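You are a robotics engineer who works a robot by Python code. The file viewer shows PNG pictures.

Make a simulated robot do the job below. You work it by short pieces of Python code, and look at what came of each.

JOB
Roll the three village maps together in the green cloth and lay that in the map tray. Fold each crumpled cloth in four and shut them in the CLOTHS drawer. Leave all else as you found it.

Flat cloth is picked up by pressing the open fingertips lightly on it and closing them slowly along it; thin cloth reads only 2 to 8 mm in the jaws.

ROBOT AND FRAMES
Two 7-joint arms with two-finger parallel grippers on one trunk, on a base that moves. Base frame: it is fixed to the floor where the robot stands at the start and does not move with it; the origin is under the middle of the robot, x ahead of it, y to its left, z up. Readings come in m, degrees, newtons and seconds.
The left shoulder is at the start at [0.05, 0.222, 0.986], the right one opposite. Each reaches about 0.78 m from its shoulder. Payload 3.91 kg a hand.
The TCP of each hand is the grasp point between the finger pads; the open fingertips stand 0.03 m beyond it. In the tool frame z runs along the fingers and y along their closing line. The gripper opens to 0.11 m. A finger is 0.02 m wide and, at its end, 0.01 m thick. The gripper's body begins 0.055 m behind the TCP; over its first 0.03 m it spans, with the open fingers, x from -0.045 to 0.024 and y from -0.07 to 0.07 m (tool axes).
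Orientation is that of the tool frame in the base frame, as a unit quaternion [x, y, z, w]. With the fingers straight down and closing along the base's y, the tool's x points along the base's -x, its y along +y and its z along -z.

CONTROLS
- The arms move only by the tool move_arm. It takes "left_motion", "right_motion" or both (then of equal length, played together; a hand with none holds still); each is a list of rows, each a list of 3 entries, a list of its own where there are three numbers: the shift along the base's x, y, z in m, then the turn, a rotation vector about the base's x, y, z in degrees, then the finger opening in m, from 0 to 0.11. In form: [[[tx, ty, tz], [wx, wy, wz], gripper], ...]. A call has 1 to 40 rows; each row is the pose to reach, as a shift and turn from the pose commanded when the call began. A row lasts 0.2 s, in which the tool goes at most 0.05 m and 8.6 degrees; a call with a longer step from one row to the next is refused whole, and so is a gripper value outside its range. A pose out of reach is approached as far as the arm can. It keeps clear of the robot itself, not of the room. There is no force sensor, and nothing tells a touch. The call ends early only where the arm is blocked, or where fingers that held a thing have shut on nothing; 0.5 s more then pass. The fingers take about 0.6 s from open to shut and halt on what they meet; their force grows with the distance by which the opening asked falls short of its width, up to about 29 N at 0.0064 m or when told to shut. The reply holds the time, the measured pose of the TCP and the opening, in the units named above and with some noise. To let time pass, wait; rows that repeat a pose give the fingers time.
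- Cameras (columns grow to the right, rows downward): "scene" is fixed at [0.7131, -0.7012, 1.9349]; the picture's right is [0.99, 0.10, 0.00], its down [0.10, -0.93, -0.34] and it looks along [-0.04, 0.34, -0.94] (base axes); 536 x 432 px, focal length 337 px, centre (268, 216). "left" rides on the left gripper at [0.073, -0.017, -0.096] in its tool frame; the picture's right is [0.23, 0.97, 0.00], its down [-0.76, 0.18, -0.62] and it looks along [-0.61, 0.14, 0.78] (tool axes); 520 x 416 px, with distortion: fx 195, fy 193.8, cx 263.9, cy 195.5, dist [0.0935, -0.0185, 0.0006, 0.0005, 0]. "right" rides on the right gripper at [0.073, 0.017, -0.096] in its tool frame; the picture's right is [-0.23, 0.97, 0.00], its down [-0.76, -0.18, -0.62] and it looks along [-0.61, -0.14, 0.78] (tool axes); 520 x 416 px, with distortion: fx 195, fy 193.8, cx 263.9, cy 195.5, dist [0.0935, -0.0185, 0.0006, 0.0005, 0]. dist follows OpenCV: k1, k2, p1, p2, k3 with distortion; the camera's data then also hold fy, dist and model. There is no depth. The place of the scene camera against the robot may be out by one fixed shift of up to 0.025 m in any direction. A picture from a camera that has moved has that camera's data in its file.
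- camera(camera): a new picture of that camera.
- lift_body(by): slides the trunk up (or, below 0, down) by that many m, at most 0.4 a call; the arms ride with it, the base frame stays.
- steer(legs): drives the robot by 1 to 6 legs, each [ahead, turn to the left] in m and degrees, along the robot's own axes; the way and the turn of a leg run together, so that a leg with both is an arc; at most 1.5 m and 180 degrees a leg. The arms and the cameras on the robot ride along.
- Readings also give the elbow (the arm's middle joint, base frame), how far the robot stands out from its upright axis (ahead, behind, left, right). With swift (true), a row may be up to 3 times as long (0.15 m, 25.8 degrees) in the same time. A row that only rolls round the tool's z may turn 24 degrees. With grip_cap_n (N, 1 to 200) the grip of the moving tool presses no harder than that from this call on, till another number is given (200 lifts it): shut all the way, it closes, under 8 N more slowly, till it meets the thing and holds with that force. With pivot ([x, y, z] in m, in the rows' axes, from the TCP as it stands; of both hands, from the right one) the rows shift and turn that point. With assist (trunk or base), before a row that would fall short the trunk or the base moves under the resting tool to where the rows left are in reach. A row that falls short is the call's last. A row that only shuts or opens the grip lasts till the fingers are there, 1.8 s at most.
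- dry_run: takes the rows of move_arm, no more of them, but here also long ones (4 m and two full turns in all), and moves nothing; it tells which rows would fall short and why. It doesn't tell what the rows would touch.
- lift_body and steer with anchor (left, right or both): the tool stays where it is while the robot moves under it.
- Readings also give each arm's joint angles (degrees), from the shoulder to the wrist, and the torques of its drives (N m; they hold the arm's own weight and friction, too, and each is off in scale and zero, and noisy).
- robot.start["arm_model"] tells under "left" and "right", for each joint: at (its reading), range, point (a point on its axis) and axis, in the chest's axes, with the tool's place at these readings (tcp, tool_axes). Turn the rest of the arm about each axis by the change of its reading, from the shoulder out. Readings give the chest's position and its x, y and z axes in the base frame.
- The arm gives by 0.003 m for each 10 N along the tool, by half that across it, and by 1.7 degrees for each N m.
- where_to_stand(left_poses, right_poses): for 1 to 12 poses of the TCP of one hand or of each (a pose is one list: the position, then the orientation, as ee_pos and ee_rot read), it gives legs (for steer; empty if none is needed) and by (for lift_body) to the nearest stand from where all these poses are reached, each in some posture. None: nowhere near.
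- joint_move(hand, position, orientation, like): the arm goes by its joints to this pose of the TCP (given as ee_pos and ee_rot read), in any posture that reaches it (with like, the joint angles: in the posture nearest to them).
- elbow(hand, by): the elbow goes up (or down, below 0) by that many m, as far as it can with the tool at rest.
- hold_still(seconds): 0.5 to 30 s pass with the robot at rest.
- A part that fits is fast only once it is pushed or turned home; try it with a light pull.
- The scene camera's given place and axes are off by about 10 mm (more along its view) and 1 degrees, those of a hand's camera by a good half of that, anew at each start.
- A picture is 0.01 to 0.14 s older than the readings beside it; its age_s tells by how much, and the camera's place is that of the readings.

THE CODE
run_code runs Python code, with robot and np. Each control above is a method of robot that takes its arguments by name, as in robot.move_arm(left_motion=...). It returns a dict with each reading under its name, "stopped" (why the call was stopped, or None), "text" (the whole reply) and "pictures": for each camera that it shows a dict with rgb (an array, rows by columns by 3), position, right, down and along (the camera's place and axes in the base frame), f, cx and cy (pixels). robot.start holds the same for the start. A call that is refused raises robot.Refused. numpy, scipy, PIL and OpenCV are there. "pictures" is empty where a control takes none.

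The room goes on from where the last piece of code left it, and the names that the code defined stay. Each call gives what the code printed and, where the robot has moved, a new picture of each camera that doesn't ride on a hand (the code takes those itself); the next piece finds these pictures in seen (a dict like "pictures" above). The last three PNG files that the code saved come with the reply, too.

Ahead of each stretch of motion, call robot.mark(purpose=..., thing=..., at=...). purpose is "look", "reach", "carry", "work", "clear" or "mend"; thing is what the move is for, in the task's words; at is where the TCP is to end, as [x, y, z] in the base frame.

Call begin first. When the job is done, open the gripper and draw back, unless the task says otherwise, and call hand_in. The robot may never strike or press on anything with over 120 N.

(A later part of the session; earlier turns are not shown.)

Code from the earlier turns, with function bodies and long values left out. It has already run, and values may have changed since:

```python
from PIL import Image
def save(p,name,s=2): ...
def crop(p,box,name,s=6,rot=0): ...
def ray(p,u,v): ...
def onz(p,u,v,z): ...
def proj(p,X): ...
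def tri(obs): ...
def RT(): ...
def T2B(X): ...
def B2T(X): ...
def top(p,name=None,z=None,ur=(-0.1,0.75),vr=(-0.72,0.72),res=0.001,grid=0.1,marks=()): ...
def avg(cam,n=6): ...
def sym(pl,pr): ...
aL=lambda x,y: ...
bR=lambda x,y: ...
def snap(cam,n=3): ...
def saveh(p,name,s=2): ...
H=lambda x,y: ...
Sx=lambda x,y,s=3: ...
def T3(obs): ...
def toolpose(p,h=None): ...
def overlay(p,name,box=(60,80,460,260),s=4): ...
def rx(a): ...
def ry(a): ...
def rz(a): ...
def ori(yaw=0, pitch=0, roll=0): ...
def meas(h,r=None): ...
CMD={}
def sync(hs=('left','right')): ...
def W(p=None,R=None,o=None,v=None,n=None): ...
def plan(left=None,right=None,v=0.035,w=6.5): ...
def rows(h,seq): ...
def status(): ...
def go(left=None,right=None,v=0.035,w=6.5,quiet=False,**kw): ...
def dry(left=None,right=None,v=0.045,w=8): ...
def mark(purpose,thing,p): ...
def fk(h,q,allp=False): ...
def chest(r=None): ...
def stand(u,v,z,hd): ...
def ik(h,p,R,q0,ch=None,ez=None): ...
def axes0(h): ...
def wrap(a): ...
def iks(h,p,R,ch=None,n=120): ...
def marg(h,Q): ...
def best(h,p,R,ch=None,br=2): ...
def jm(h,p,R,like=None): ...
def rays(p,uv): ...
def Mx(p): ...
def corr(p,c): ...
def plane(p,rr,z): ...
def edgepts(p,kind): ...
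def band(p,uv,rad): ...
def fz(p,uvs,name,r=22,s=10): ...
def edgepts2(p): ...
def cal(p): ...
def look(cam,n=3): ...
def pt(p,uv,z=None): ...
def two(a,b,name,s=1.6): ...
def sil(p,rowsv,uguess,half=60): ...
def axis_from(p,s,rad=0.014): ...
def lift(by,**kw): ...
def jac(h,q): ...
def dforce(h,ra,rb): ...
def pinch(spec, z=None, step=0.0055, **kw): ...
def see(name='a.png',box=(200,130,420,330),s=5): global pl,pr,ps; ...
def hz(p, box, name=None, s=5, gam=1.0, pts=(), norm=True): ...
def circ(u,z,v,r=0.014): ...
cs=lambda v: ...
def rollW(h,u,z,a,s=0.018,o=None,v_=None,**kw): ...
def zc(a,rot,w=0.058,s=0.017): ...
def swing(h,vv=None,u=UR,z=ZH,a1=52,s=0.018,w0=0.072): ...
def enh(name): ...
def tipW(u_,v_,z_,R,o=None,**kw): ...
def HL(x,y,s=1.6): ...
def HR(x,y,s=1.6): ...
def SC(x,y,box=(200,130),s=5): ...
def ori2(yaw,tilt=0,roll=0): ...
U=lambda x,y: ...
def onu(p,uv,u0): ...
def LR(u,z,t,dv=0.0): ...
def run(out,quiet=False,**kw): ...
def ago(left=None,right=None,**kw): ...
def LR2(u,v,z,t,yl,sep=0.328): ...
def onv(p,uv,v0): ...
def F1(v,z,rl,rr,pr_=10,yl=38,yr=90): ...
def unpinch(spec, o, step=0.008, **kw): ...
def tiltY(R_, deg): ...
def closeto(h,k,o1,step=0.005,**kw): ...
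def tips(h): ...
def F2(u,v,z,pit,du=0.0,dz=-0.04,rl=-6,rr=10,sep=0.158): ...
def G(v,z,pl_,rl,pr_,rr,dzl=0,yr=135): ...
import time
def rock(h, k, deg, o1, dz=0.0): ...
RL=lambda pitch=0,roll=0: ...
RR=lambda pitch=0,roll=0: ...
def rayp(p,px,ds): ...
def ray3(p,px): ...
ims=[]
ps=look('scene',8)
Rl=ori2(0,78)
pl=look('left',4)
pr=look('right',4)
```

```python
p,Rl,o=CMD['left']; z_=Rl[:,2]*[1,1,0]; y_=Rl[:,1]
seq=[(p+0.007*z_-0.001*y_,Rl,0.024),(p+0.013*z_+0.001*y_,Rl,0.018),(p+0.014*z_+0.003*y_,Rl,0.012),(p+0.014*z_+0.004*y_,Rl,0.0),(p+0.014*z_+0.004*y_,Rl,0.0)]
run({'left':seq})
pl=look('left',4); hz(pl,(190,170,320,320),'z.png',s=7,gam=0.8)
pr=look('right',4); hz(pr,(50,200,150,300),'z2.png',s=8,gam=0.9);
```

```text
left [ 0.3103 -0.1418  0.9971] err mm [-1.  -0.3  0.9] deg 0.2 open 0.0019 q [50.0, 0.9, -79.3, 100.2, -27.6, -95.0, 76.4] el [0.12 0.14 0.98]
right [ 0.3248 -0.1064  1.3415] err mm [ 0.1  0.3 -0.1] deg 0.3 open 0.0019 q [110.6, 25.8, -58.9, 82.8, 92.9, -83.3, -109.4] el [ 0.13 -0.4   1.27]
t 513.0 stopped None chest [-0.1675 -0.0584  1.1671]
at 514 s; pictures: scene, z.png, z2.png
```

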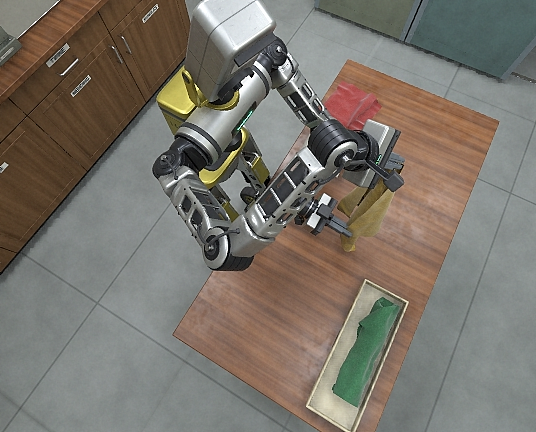

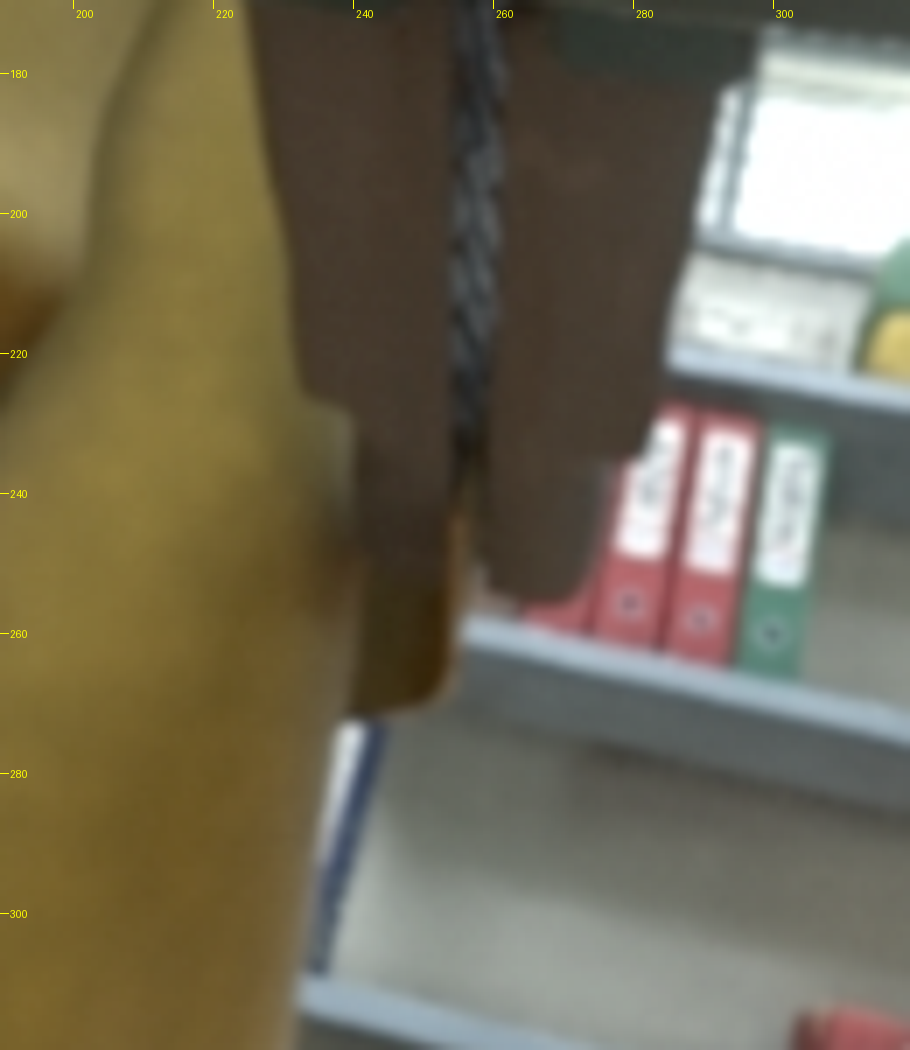

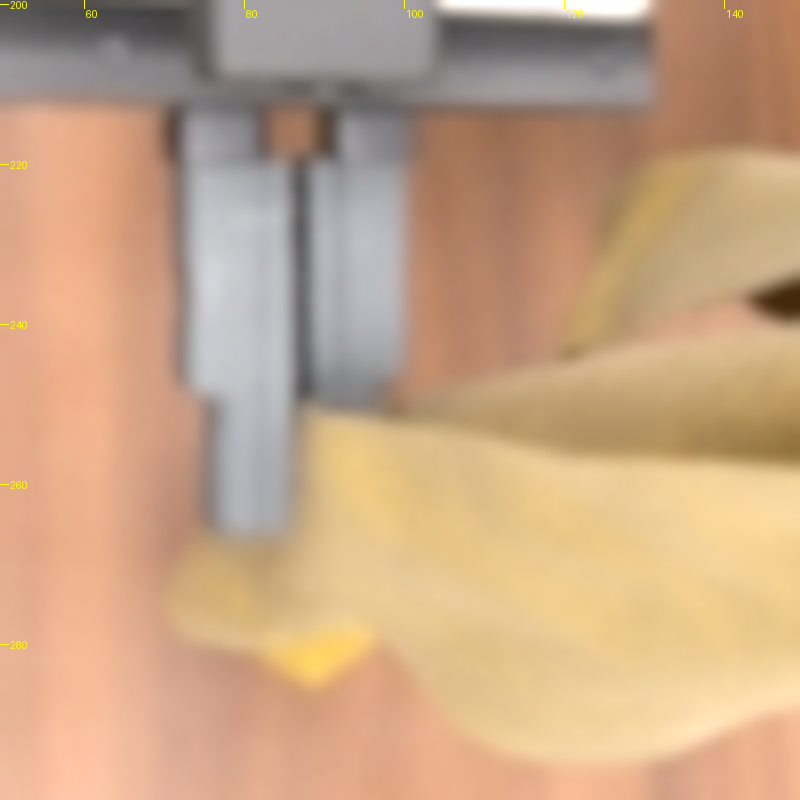

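```python
L_=[tipW(0.265,-0.18,1.022,ori(0,58,-12),0.0),tipW(0.155,-0.23,1.12,ori(0,24,-30),0.0),tipW(0.09,-0.25,1.165,ori(0,2,-36),0.0,v=0.02)]
R_=[tipW(0.378,-0.135,1.31,ori(140,38,30),0.0),tipW(0.41,-0.21,1.27,ori(112,32,22),0.0),tipW(0.414,-0.25,1.165,ori(92,22,10),0.0,v=0.024)]
out=plan(L_,R_,0.028,6.5)
print([round(float(np.linalg.norm(a[0]+0.03*a[1][:,2]-b[0]-0.03*b[1][:,2])),3) for a,b in zip(out['left'],out['right'])])
dry(left=L_,right=R_);
```

```text
[0.329, 0.321, 0.316, 0.31, 0.304, 0.298, 0.294, 0.293, 0.295, 0.298, 0.301, 0.307, 0.316, 0.324]
14 rows; every row is in reach
at 514 s; pictures: scene
```

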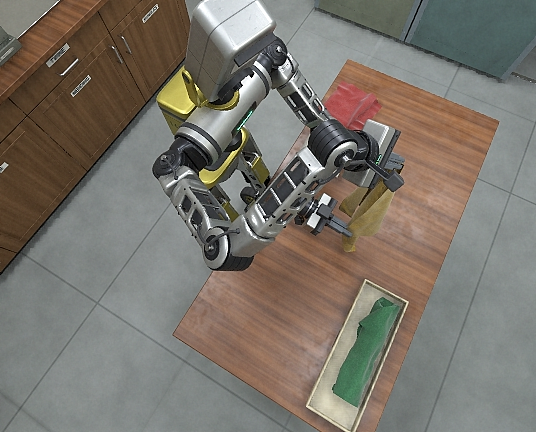

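```python
mark('work','yellow cloth',(0.403,-0.255,1.192))
go(left=L_,right=R_,v=0.026)
time.sleep(2.5)
see(box=(210,140,400,310),s=6)
```

```text
left [ 0.0884 -0.2319  1.1902] err mm [-0.8  0.5  0.9] deg 0.3 open 0.0017 q [78.1, -18.0, -44.9, 105.8, 70.7, -107.7, 108.5] el [0.16 0.05 1.12]
right [ 0.4038 -0.2549  1.1923] err mm [ 0.9  0.3 -0.1] deg 0.3 open 0.0019 q [103.9, 32.9, -73.2, 71.3, 88.1, -93.5, -56.0] el [ 0.12 -0.43  1.24]
t 517.6 stopped None chest [-0.1673 -0.0583  1.1677]
at 521 s; pictures: scene, a.png, s.png
```

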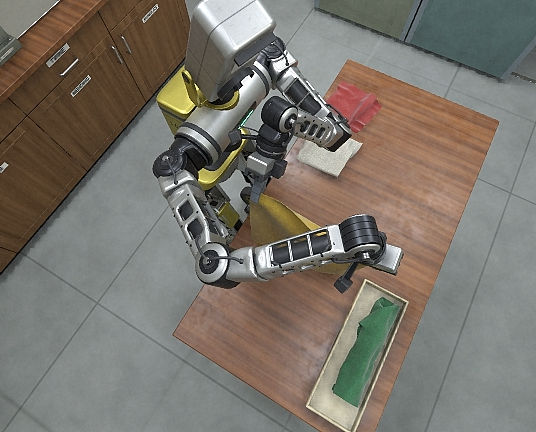

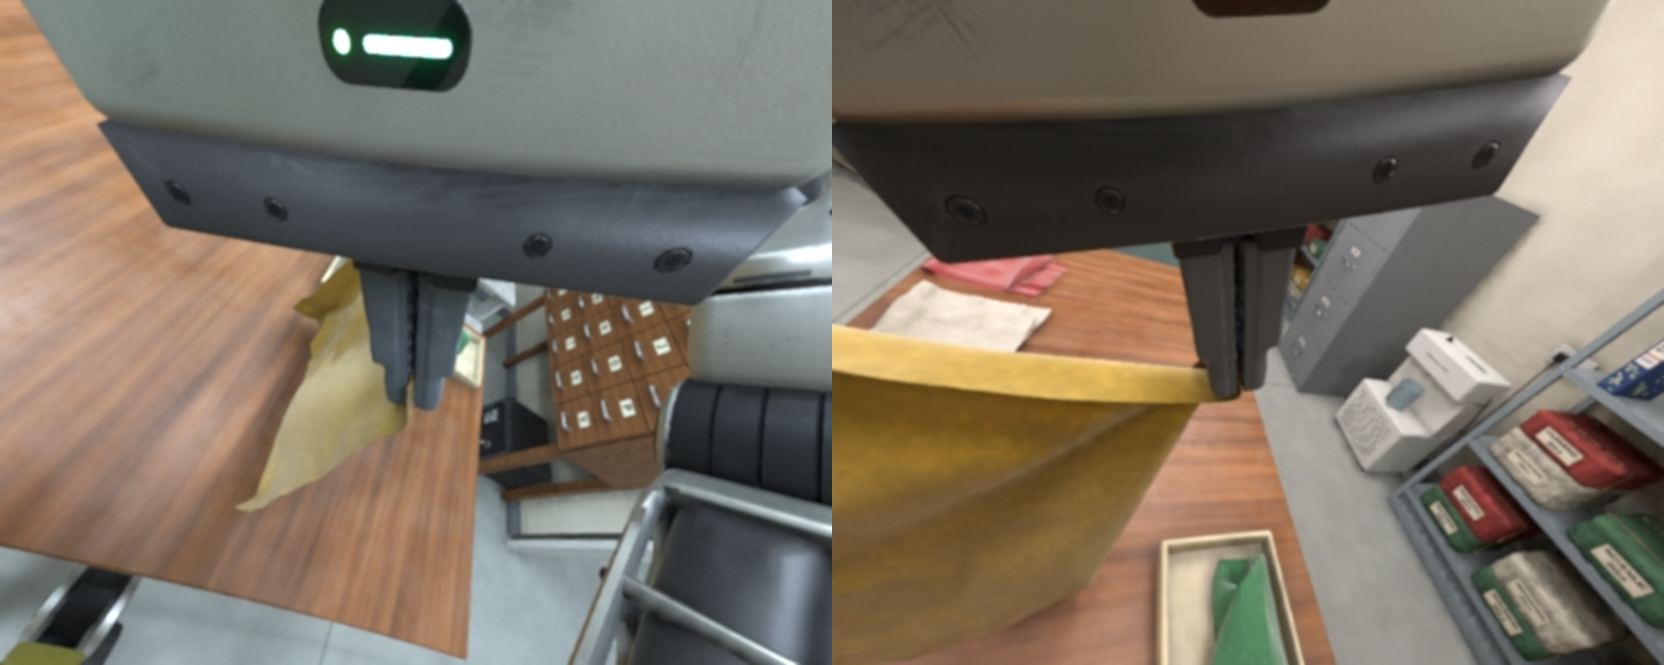

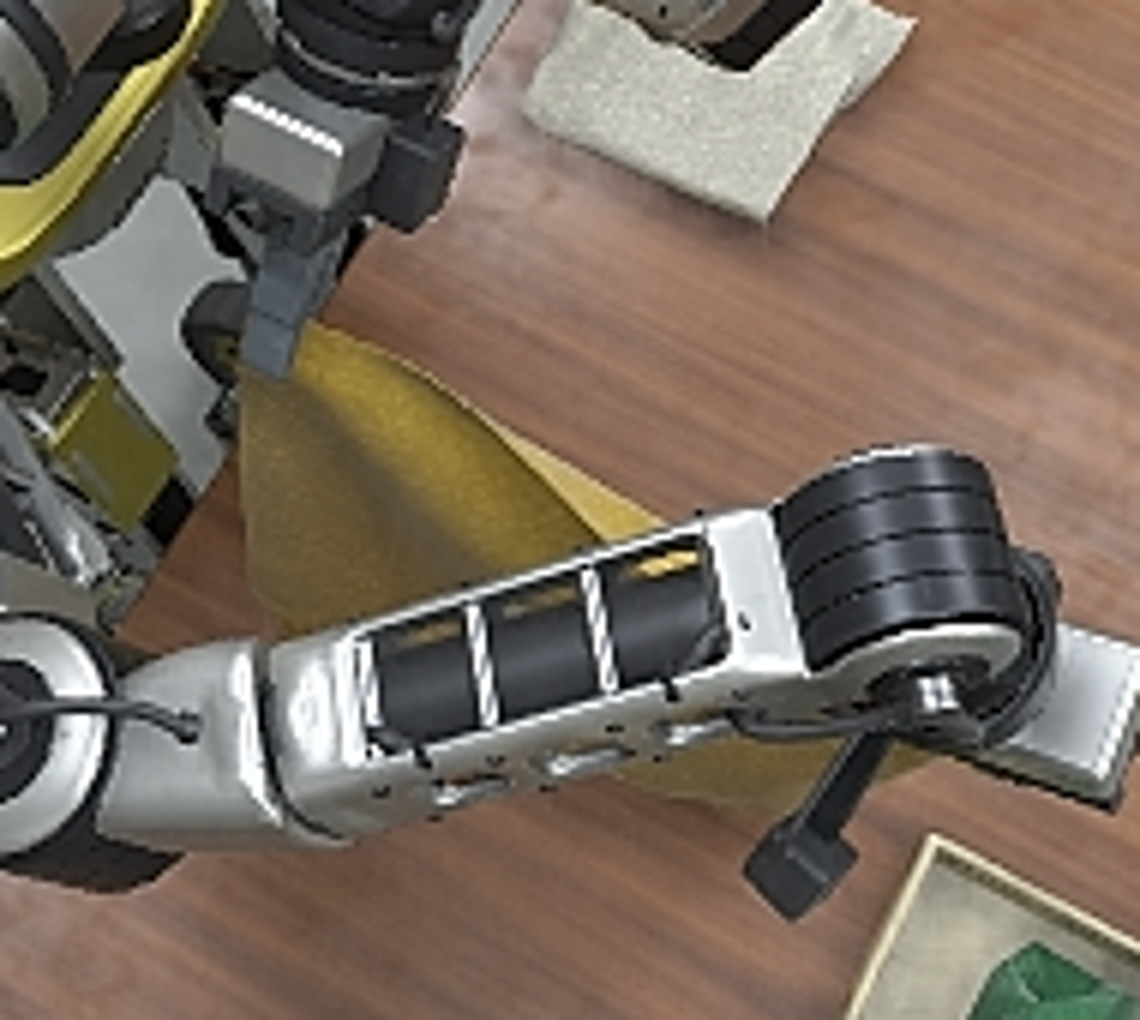

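```python
pl=look('left',6); hz(pl,(130,150,290,335),'z.png',s=6,gam=0.9)
pr=look('right',6); hz(pr,(0,280,220,416),'z2.png',s=5,gam=0.7)
for z in (0.80,0.82): print(z,[np.round(pt(pl,U(x,y),z),3).tolist() for x,y in ((148,318),(159,310),(175,265),(193,222),(200,200),(184,191))])
```

```text
0.8 [[0.075, -0.258, 0.8], [0.093, -0.269, 0.8], [0.186, -0.254, 0.8], [0.312, -0.242, 0.8], [0.39, -0.229, 0.8], [0.388, -0.179, 0.8]]
0.82 [[0.072, -0.255, 0.82], [0.089, -0.266, 0.82], [0.179, -0.251, 0.82], [0.299, -0.24, 0.82], [0.374, -0.227, 0.82], [0.372, -0.18, 0.82]]
at 521 s; pictures: z.png, z2.png
```

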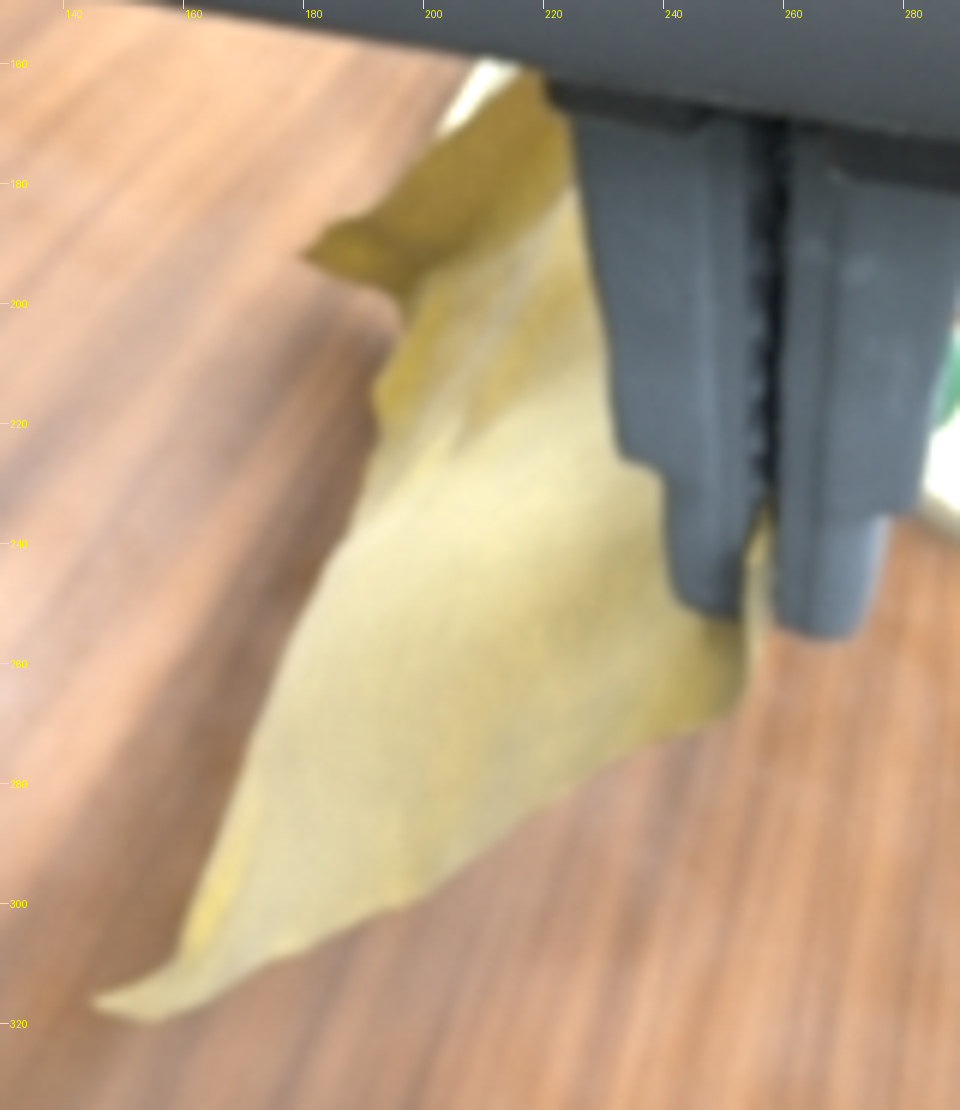

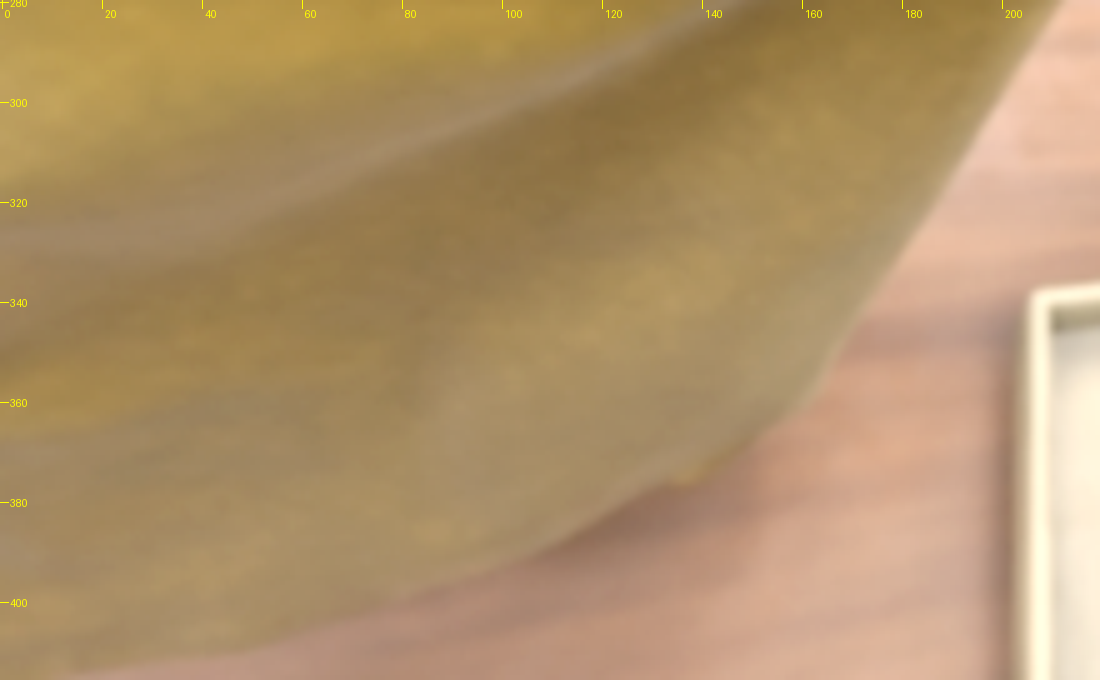

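```python
P=[(-0.035,-0.235,1.15,-3,-33,18,10),(-0.045,-0.185,1.137,-8,-27,16,10),(-0.036,-0.095,1.078,-14,-16,14,12),(-0.026,-0.015,1.008,-18,-6,12,14),(-0.02,0.025,0.975,-20,0,10,15)]
L_=[tipW(0.09+du,v_,z_,ori(0,lp,lr),0.0,v=0.018 if i<2 else None) for i,(du,v_,z_,lp,lr,rp,rr) in enumerate(P)]
R_=[tipW(0.416+du,v_,z_,RR(rp,rr),0.0) for du,v_,z_,lp,lr,rp,rr in P]
dry(left=L_,right=R_);
```

```text
12 rows; every row is in reach
at 521 s; pictures: scene
```

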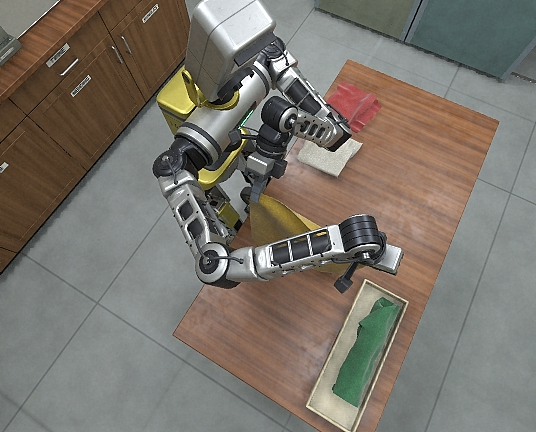

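```python
mark('work','yellow cloth',(0.39,0.017,1.004))
go(left=L_[:3],right=R_[:3],v=0.024)
see(box=(210,140,400,310),s=6)
```

```text
left [ 0.0604 -0.0861  1.1063] err mm [-0.6  0.7  0.3] deg 0.3 open 0.0017 q [83.5, 13.1, -58.3, 123.1, 107.9, -98.5, 116.9] el [0.18 0.2  1.14]
right [ 0.3731 -0.1011  1.106 ] err mm [ 0.2  0.1 -0.5] deg 0.4 open 0.0019 q [96.9, 17.6, -76.8, 75.3, 87.4, -88.7, -34.8] el [ 0.16 -0.36  1.2 ]
t 523.3 stopped None chest [-0.1674 -0.0584  1.1648]
at 524 s; pictures: scene, a.png, s.png
```

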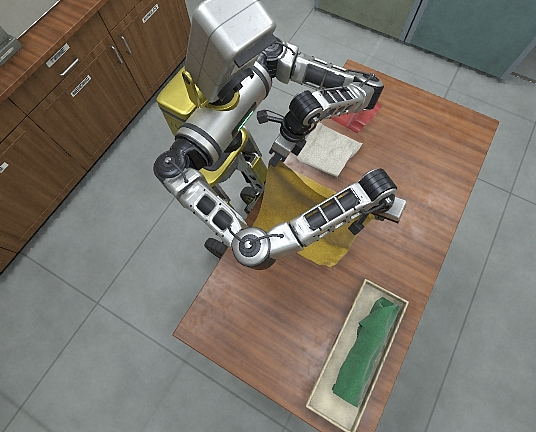

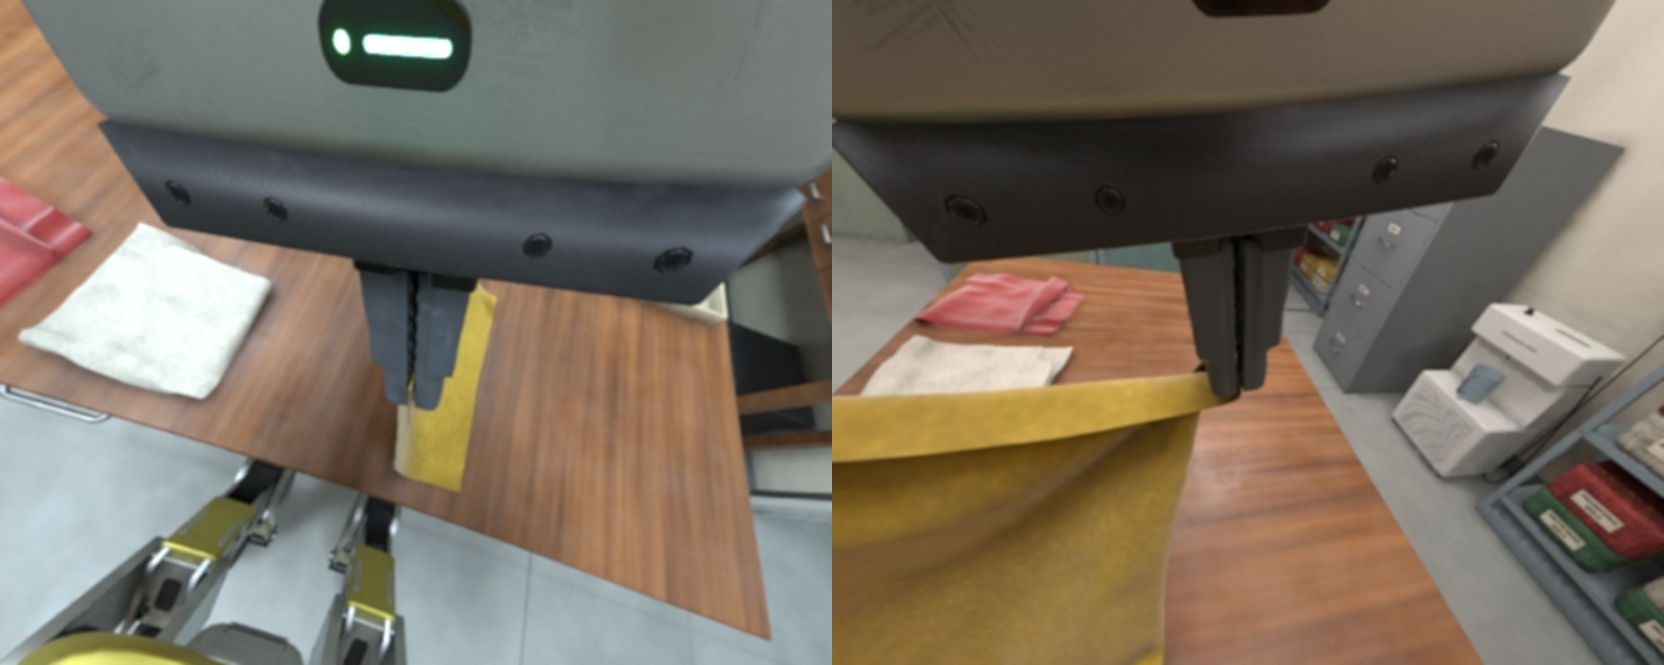

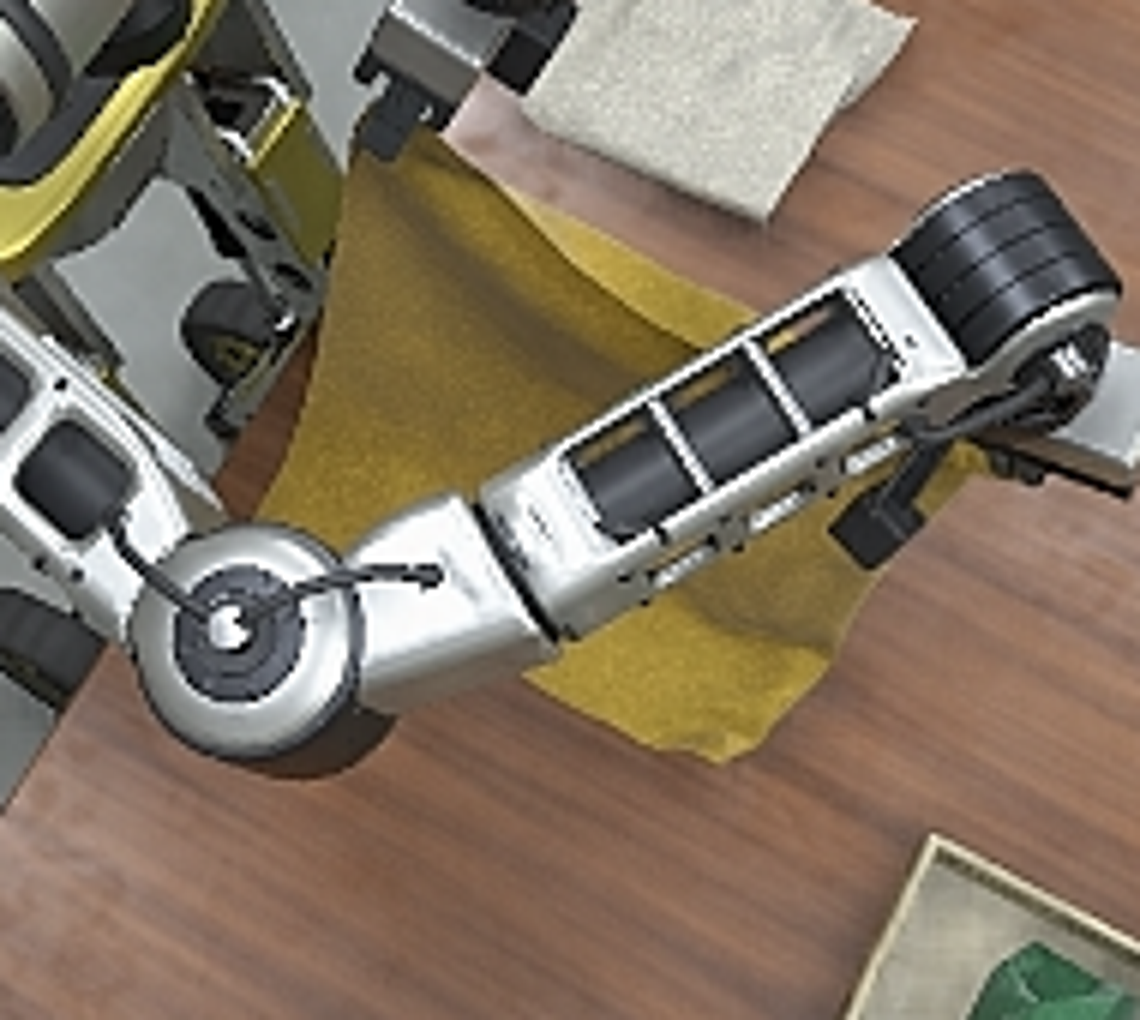

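```python
go(left=L_[3:],right=R_[3:],v=0.024)
see(box=(230,140,400,290),s=7)
top(ps,'t.png',z=0.798,ur=(-0.02,0.48),vr=(-0.28,0.12),res=0.0005,grid=0.05);
```

```text
left [0.0798 0.0253 1.0039] err mm [-0.5  0.3  0.7] deg 0.2 open 0.0017 q [78.6, 34.5, -75.1, 128.6, 107.9, -100.2, 98.2] el [0.15 0.31 1.12]
right [0.3906 0.0176 1.0036] err mm [-0.4  0.4  0.1] deg 0.3 open 0.0019 q [87.4, -4.1, -80.4, 51.6, 83.1, -78.2, -38.3] el [ 0.17 -0.25  1.16]
t 525.5 stopped None chest [-0.1676 -0.0584  1.1673]
at 526 s; pictures: scene, a.png, s.png, t.png
```

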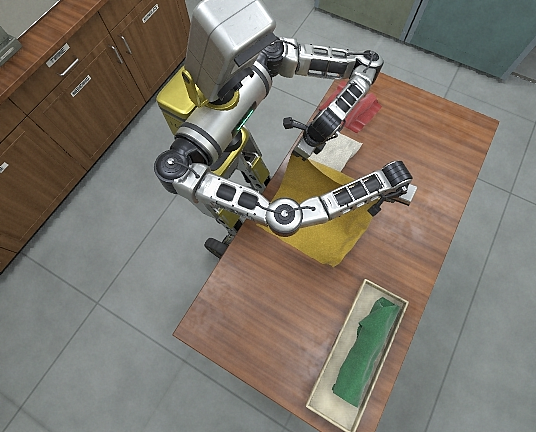

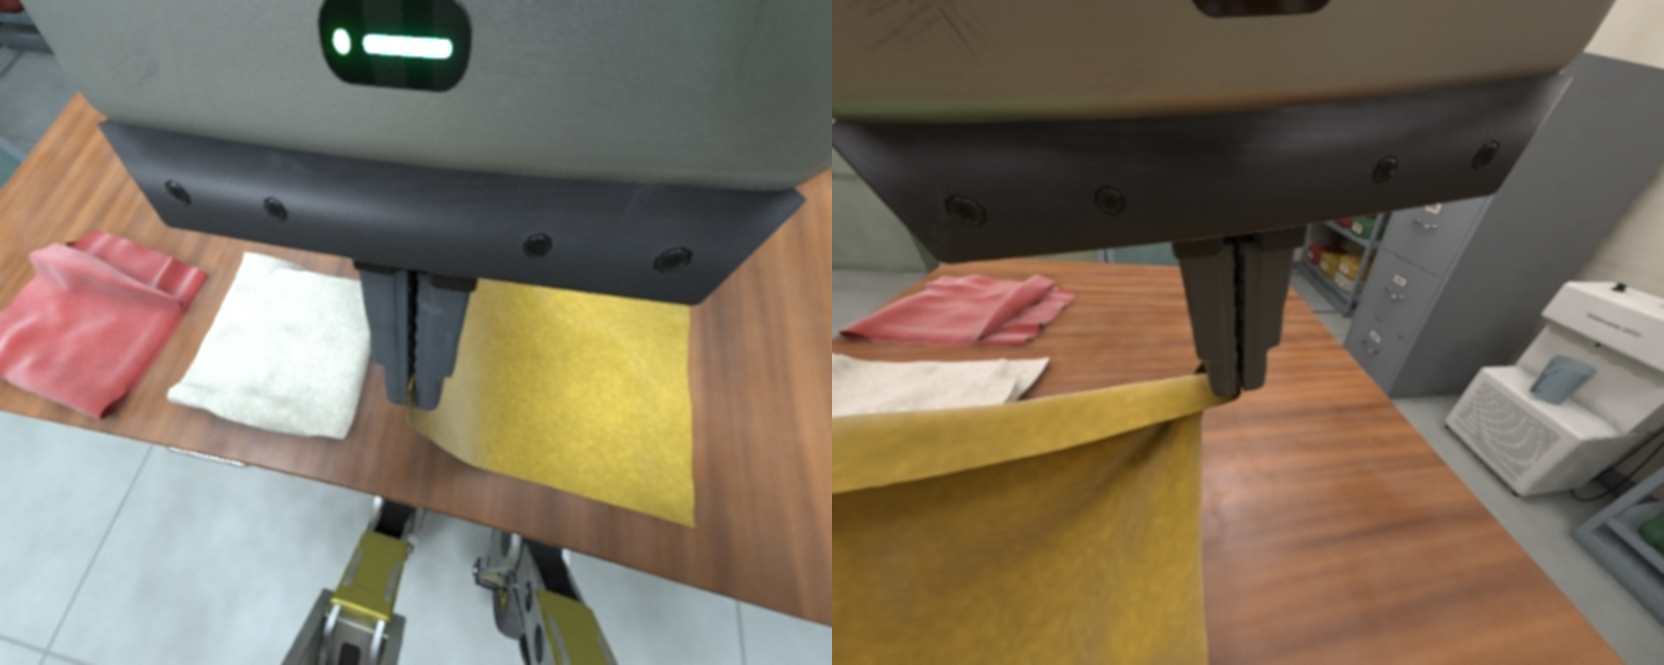

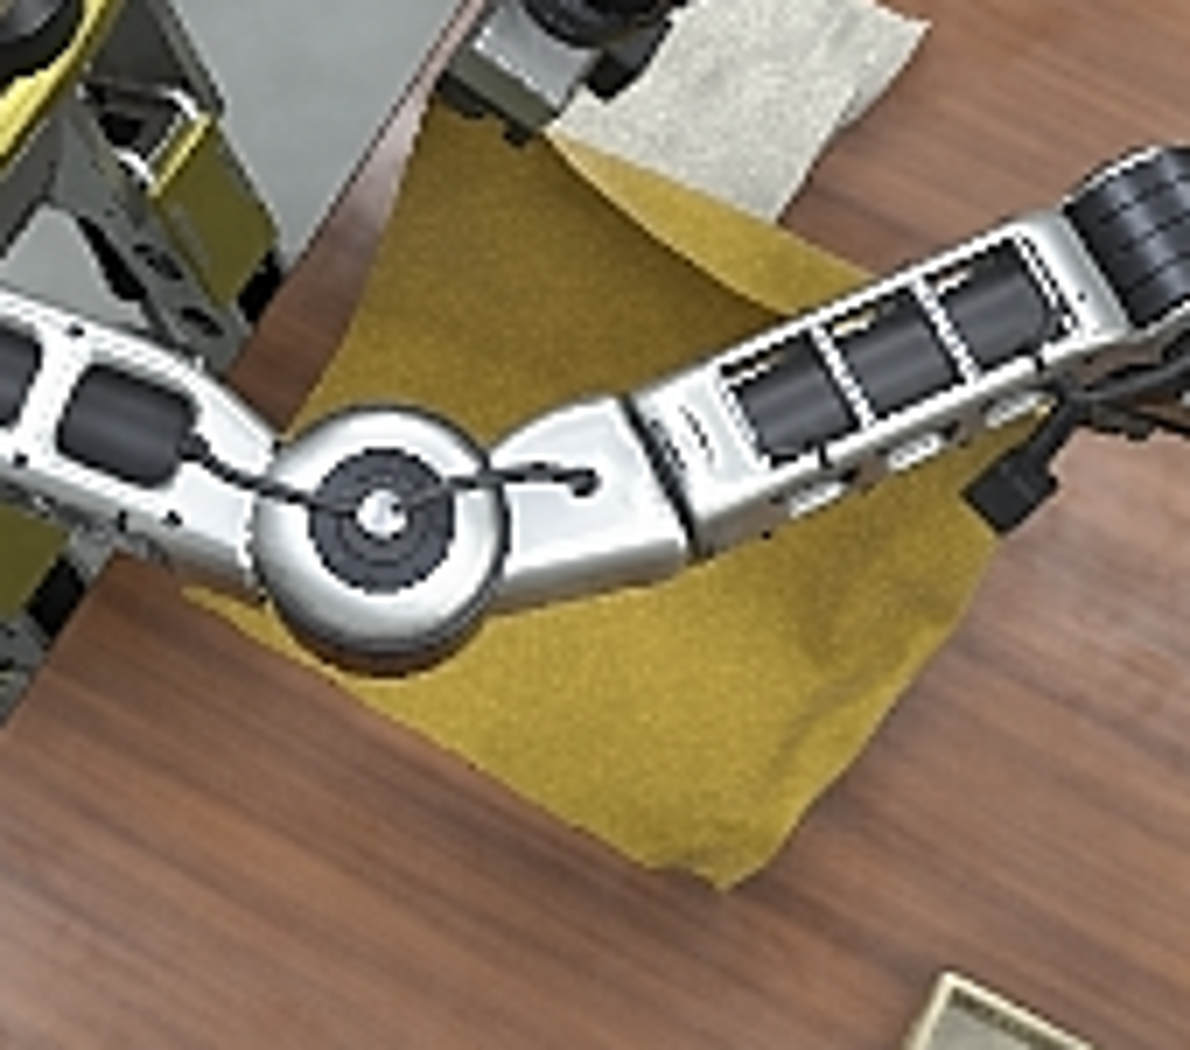

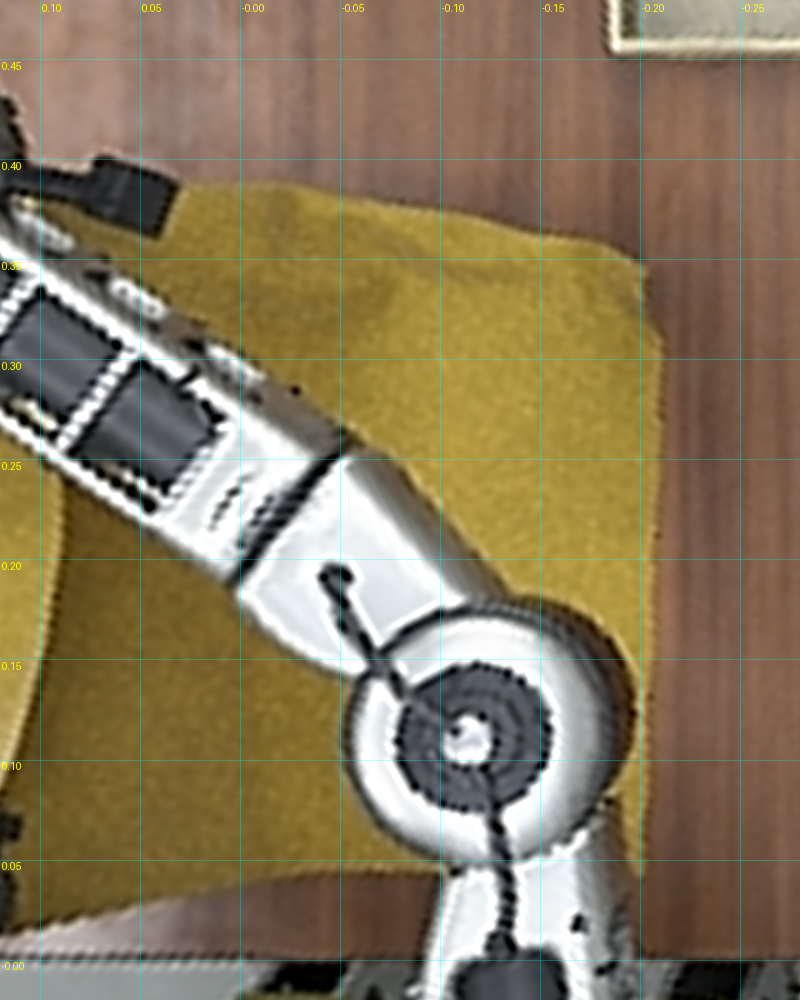

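```python
L_=[tipW(0.063,-0.035,0.943,ori(0,-14,-2),0.0),tipW(0.057,-0.10,0.885,ori(0,-8,-3),0.0),tipW(0.052,-0.155,0.832,ori(0,-3,-2),0.0),tipW(0.051,-0.168,0.813,ori(0,-2,0),0.0,v=0.015)]
R_=[tipW(0.39,-0.042,0.943,RR(7,9),0.0),tipW(0.384,-0.113,0.885,RR(4,4),0.0),tipW(0.38,-0.176,0.832,RR(1,0),0.0),tipW(0.379,-0.19,0.813,RR(0,0),0.0,v=0.015)]
mark('work','yellow cloth',(0.379,-0.19,0.835))
ago(left=L_,right=R_,v=0.024)
see(box=(230,160,400,300),s=7)
top(pr,'t.png',z=0.799,ur=(0.15,0.45),vr=(-0.27,-0.03),res=0.0003,grid=0.02);
```

```text
8 rows; every row is in reach
left [ 0.051  -0.1678  0.843 ] err mm [-1.1  0.2  0. ] deg 0.2 open 0.0017 q [67.1, -6.1, -100.3, 103.7, 67.7, -87.4, 113.9] el [0.16 0.1  1.05]
right [ 0.3791 -0.1905  0.8427] err mm [ 0.1 -0.5 -0.3] deg 0.3 open 0.0019 q [75.3, 17.5, -90.7, 59.4, 80.1, -78.6, -48.8] el [ 0.15 -0.36  1.09]
t 528.6 stopped None chest [-0.1675 -0.0586  1.167 ]
at 529 s; pictures: scene, a.png, s.png, t.png
```

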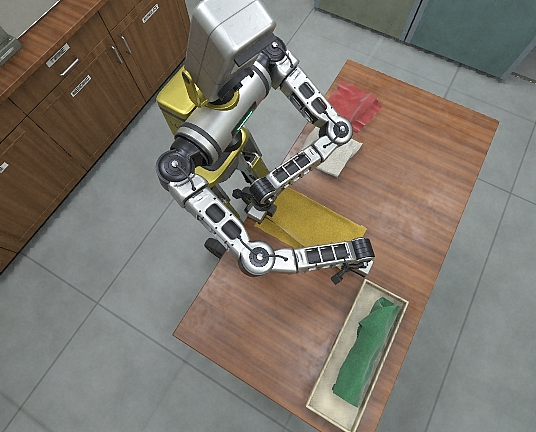

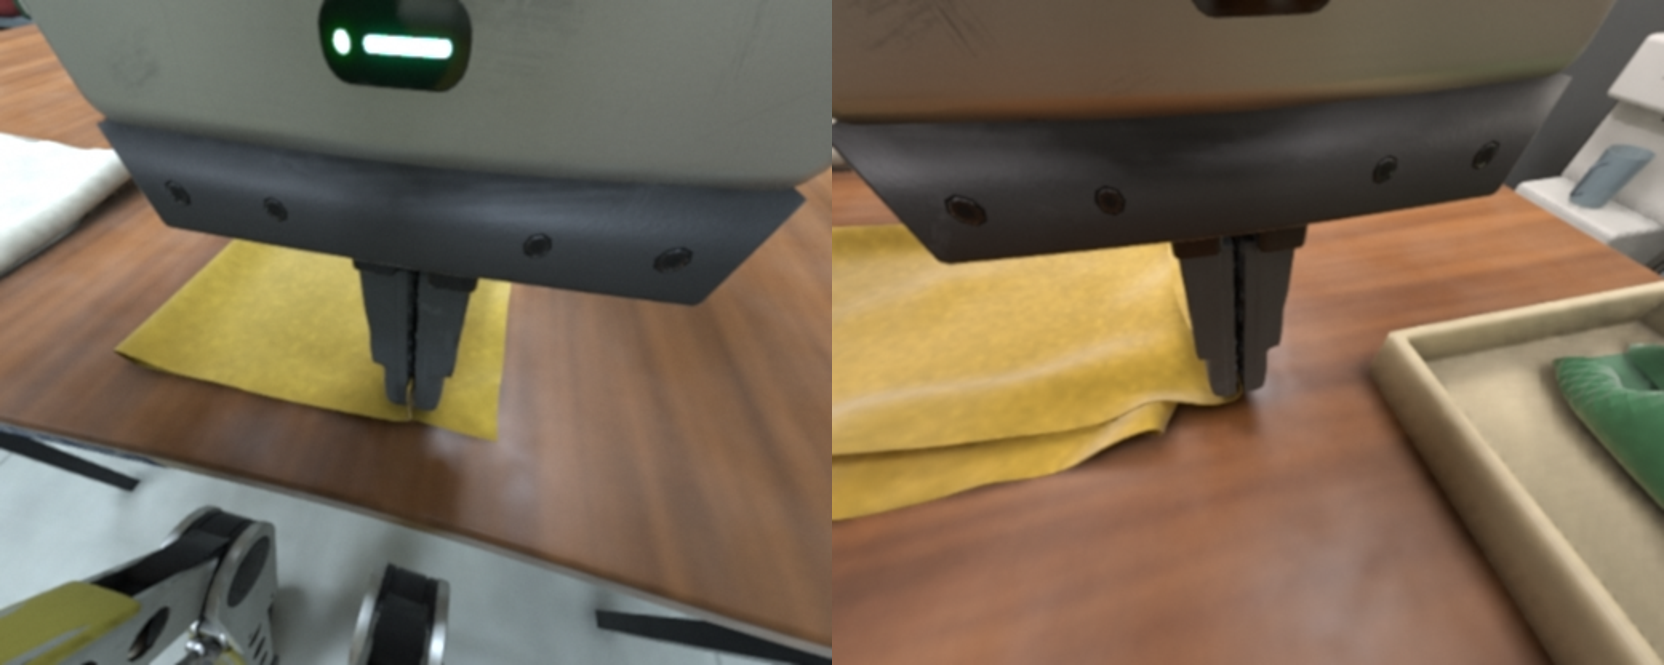

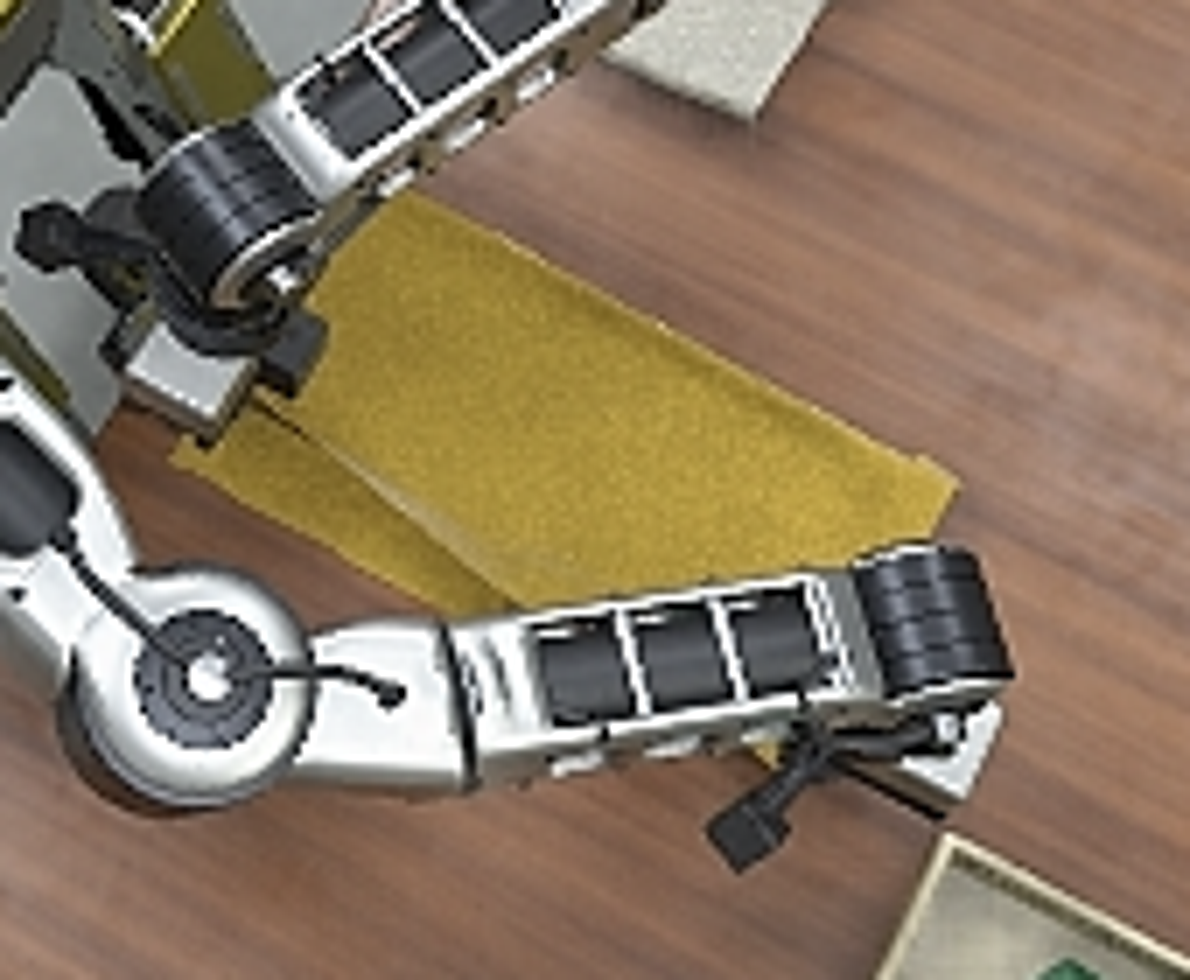

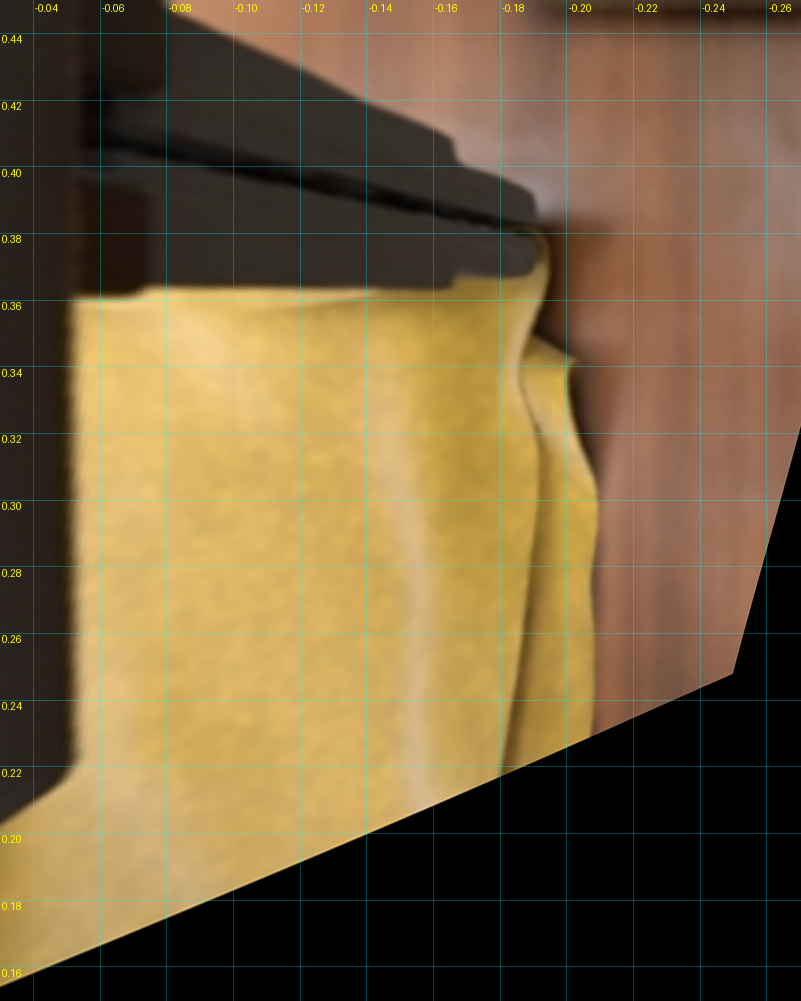

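```python
go(left=[tipW(0.051,-0.177,0.803,ori(0,-2,0),0.0,v=0.008)],right=[tipW(0.38,-0.196,0.8035,RR(0,0),0.0)],quiet=True)
mark('clear','yellow cloth',(0.051,-0.19,0.87))
unpinch({'left':1,'right':1},{'left':0.028,'right':0.03},step=0.009,quiet=True)
pL,RL_,_=CMD['left']; pR,RR_,_=CMD['right']
go(left=[W(pL+[0,-0.002,0.04],RL_,0.032,v=0.02)],right=[W(pR+[0.002,0,0.04],RR_,0.034,v=0.02)])
see(box=(230,160,400,300),s=7)
top(pr,'t.png',z=0.799,ur=(0.12,0.45),vr=(-0.27,0.03),res=0.0003,grid=0.02);
```

```text
left [ 0.0515 -0.1915  0.8732] err mm [-0.5  0.   0.2] deg 0.2 open 0.0319 q [69.5, -10.8, -96.4, 100.2, 71.7, -90.6, 113.7] el [0.16 0.08 1.06]
right [ 0.396  -0.1958  0.8734] err mm [ 0.5  0.2 -0.1] deg 0.3 open 0.0329 q [77.8, 16.4, -88.2, 55.5, 81.1, -82.1, -52.3] el [ 0.16 -0.35  1.11]
t 531.6 stopped None chest [-0.1675 -0.0584  1.1669]
at 532 s; pictures: scene, a.png, s.png, t.png
```

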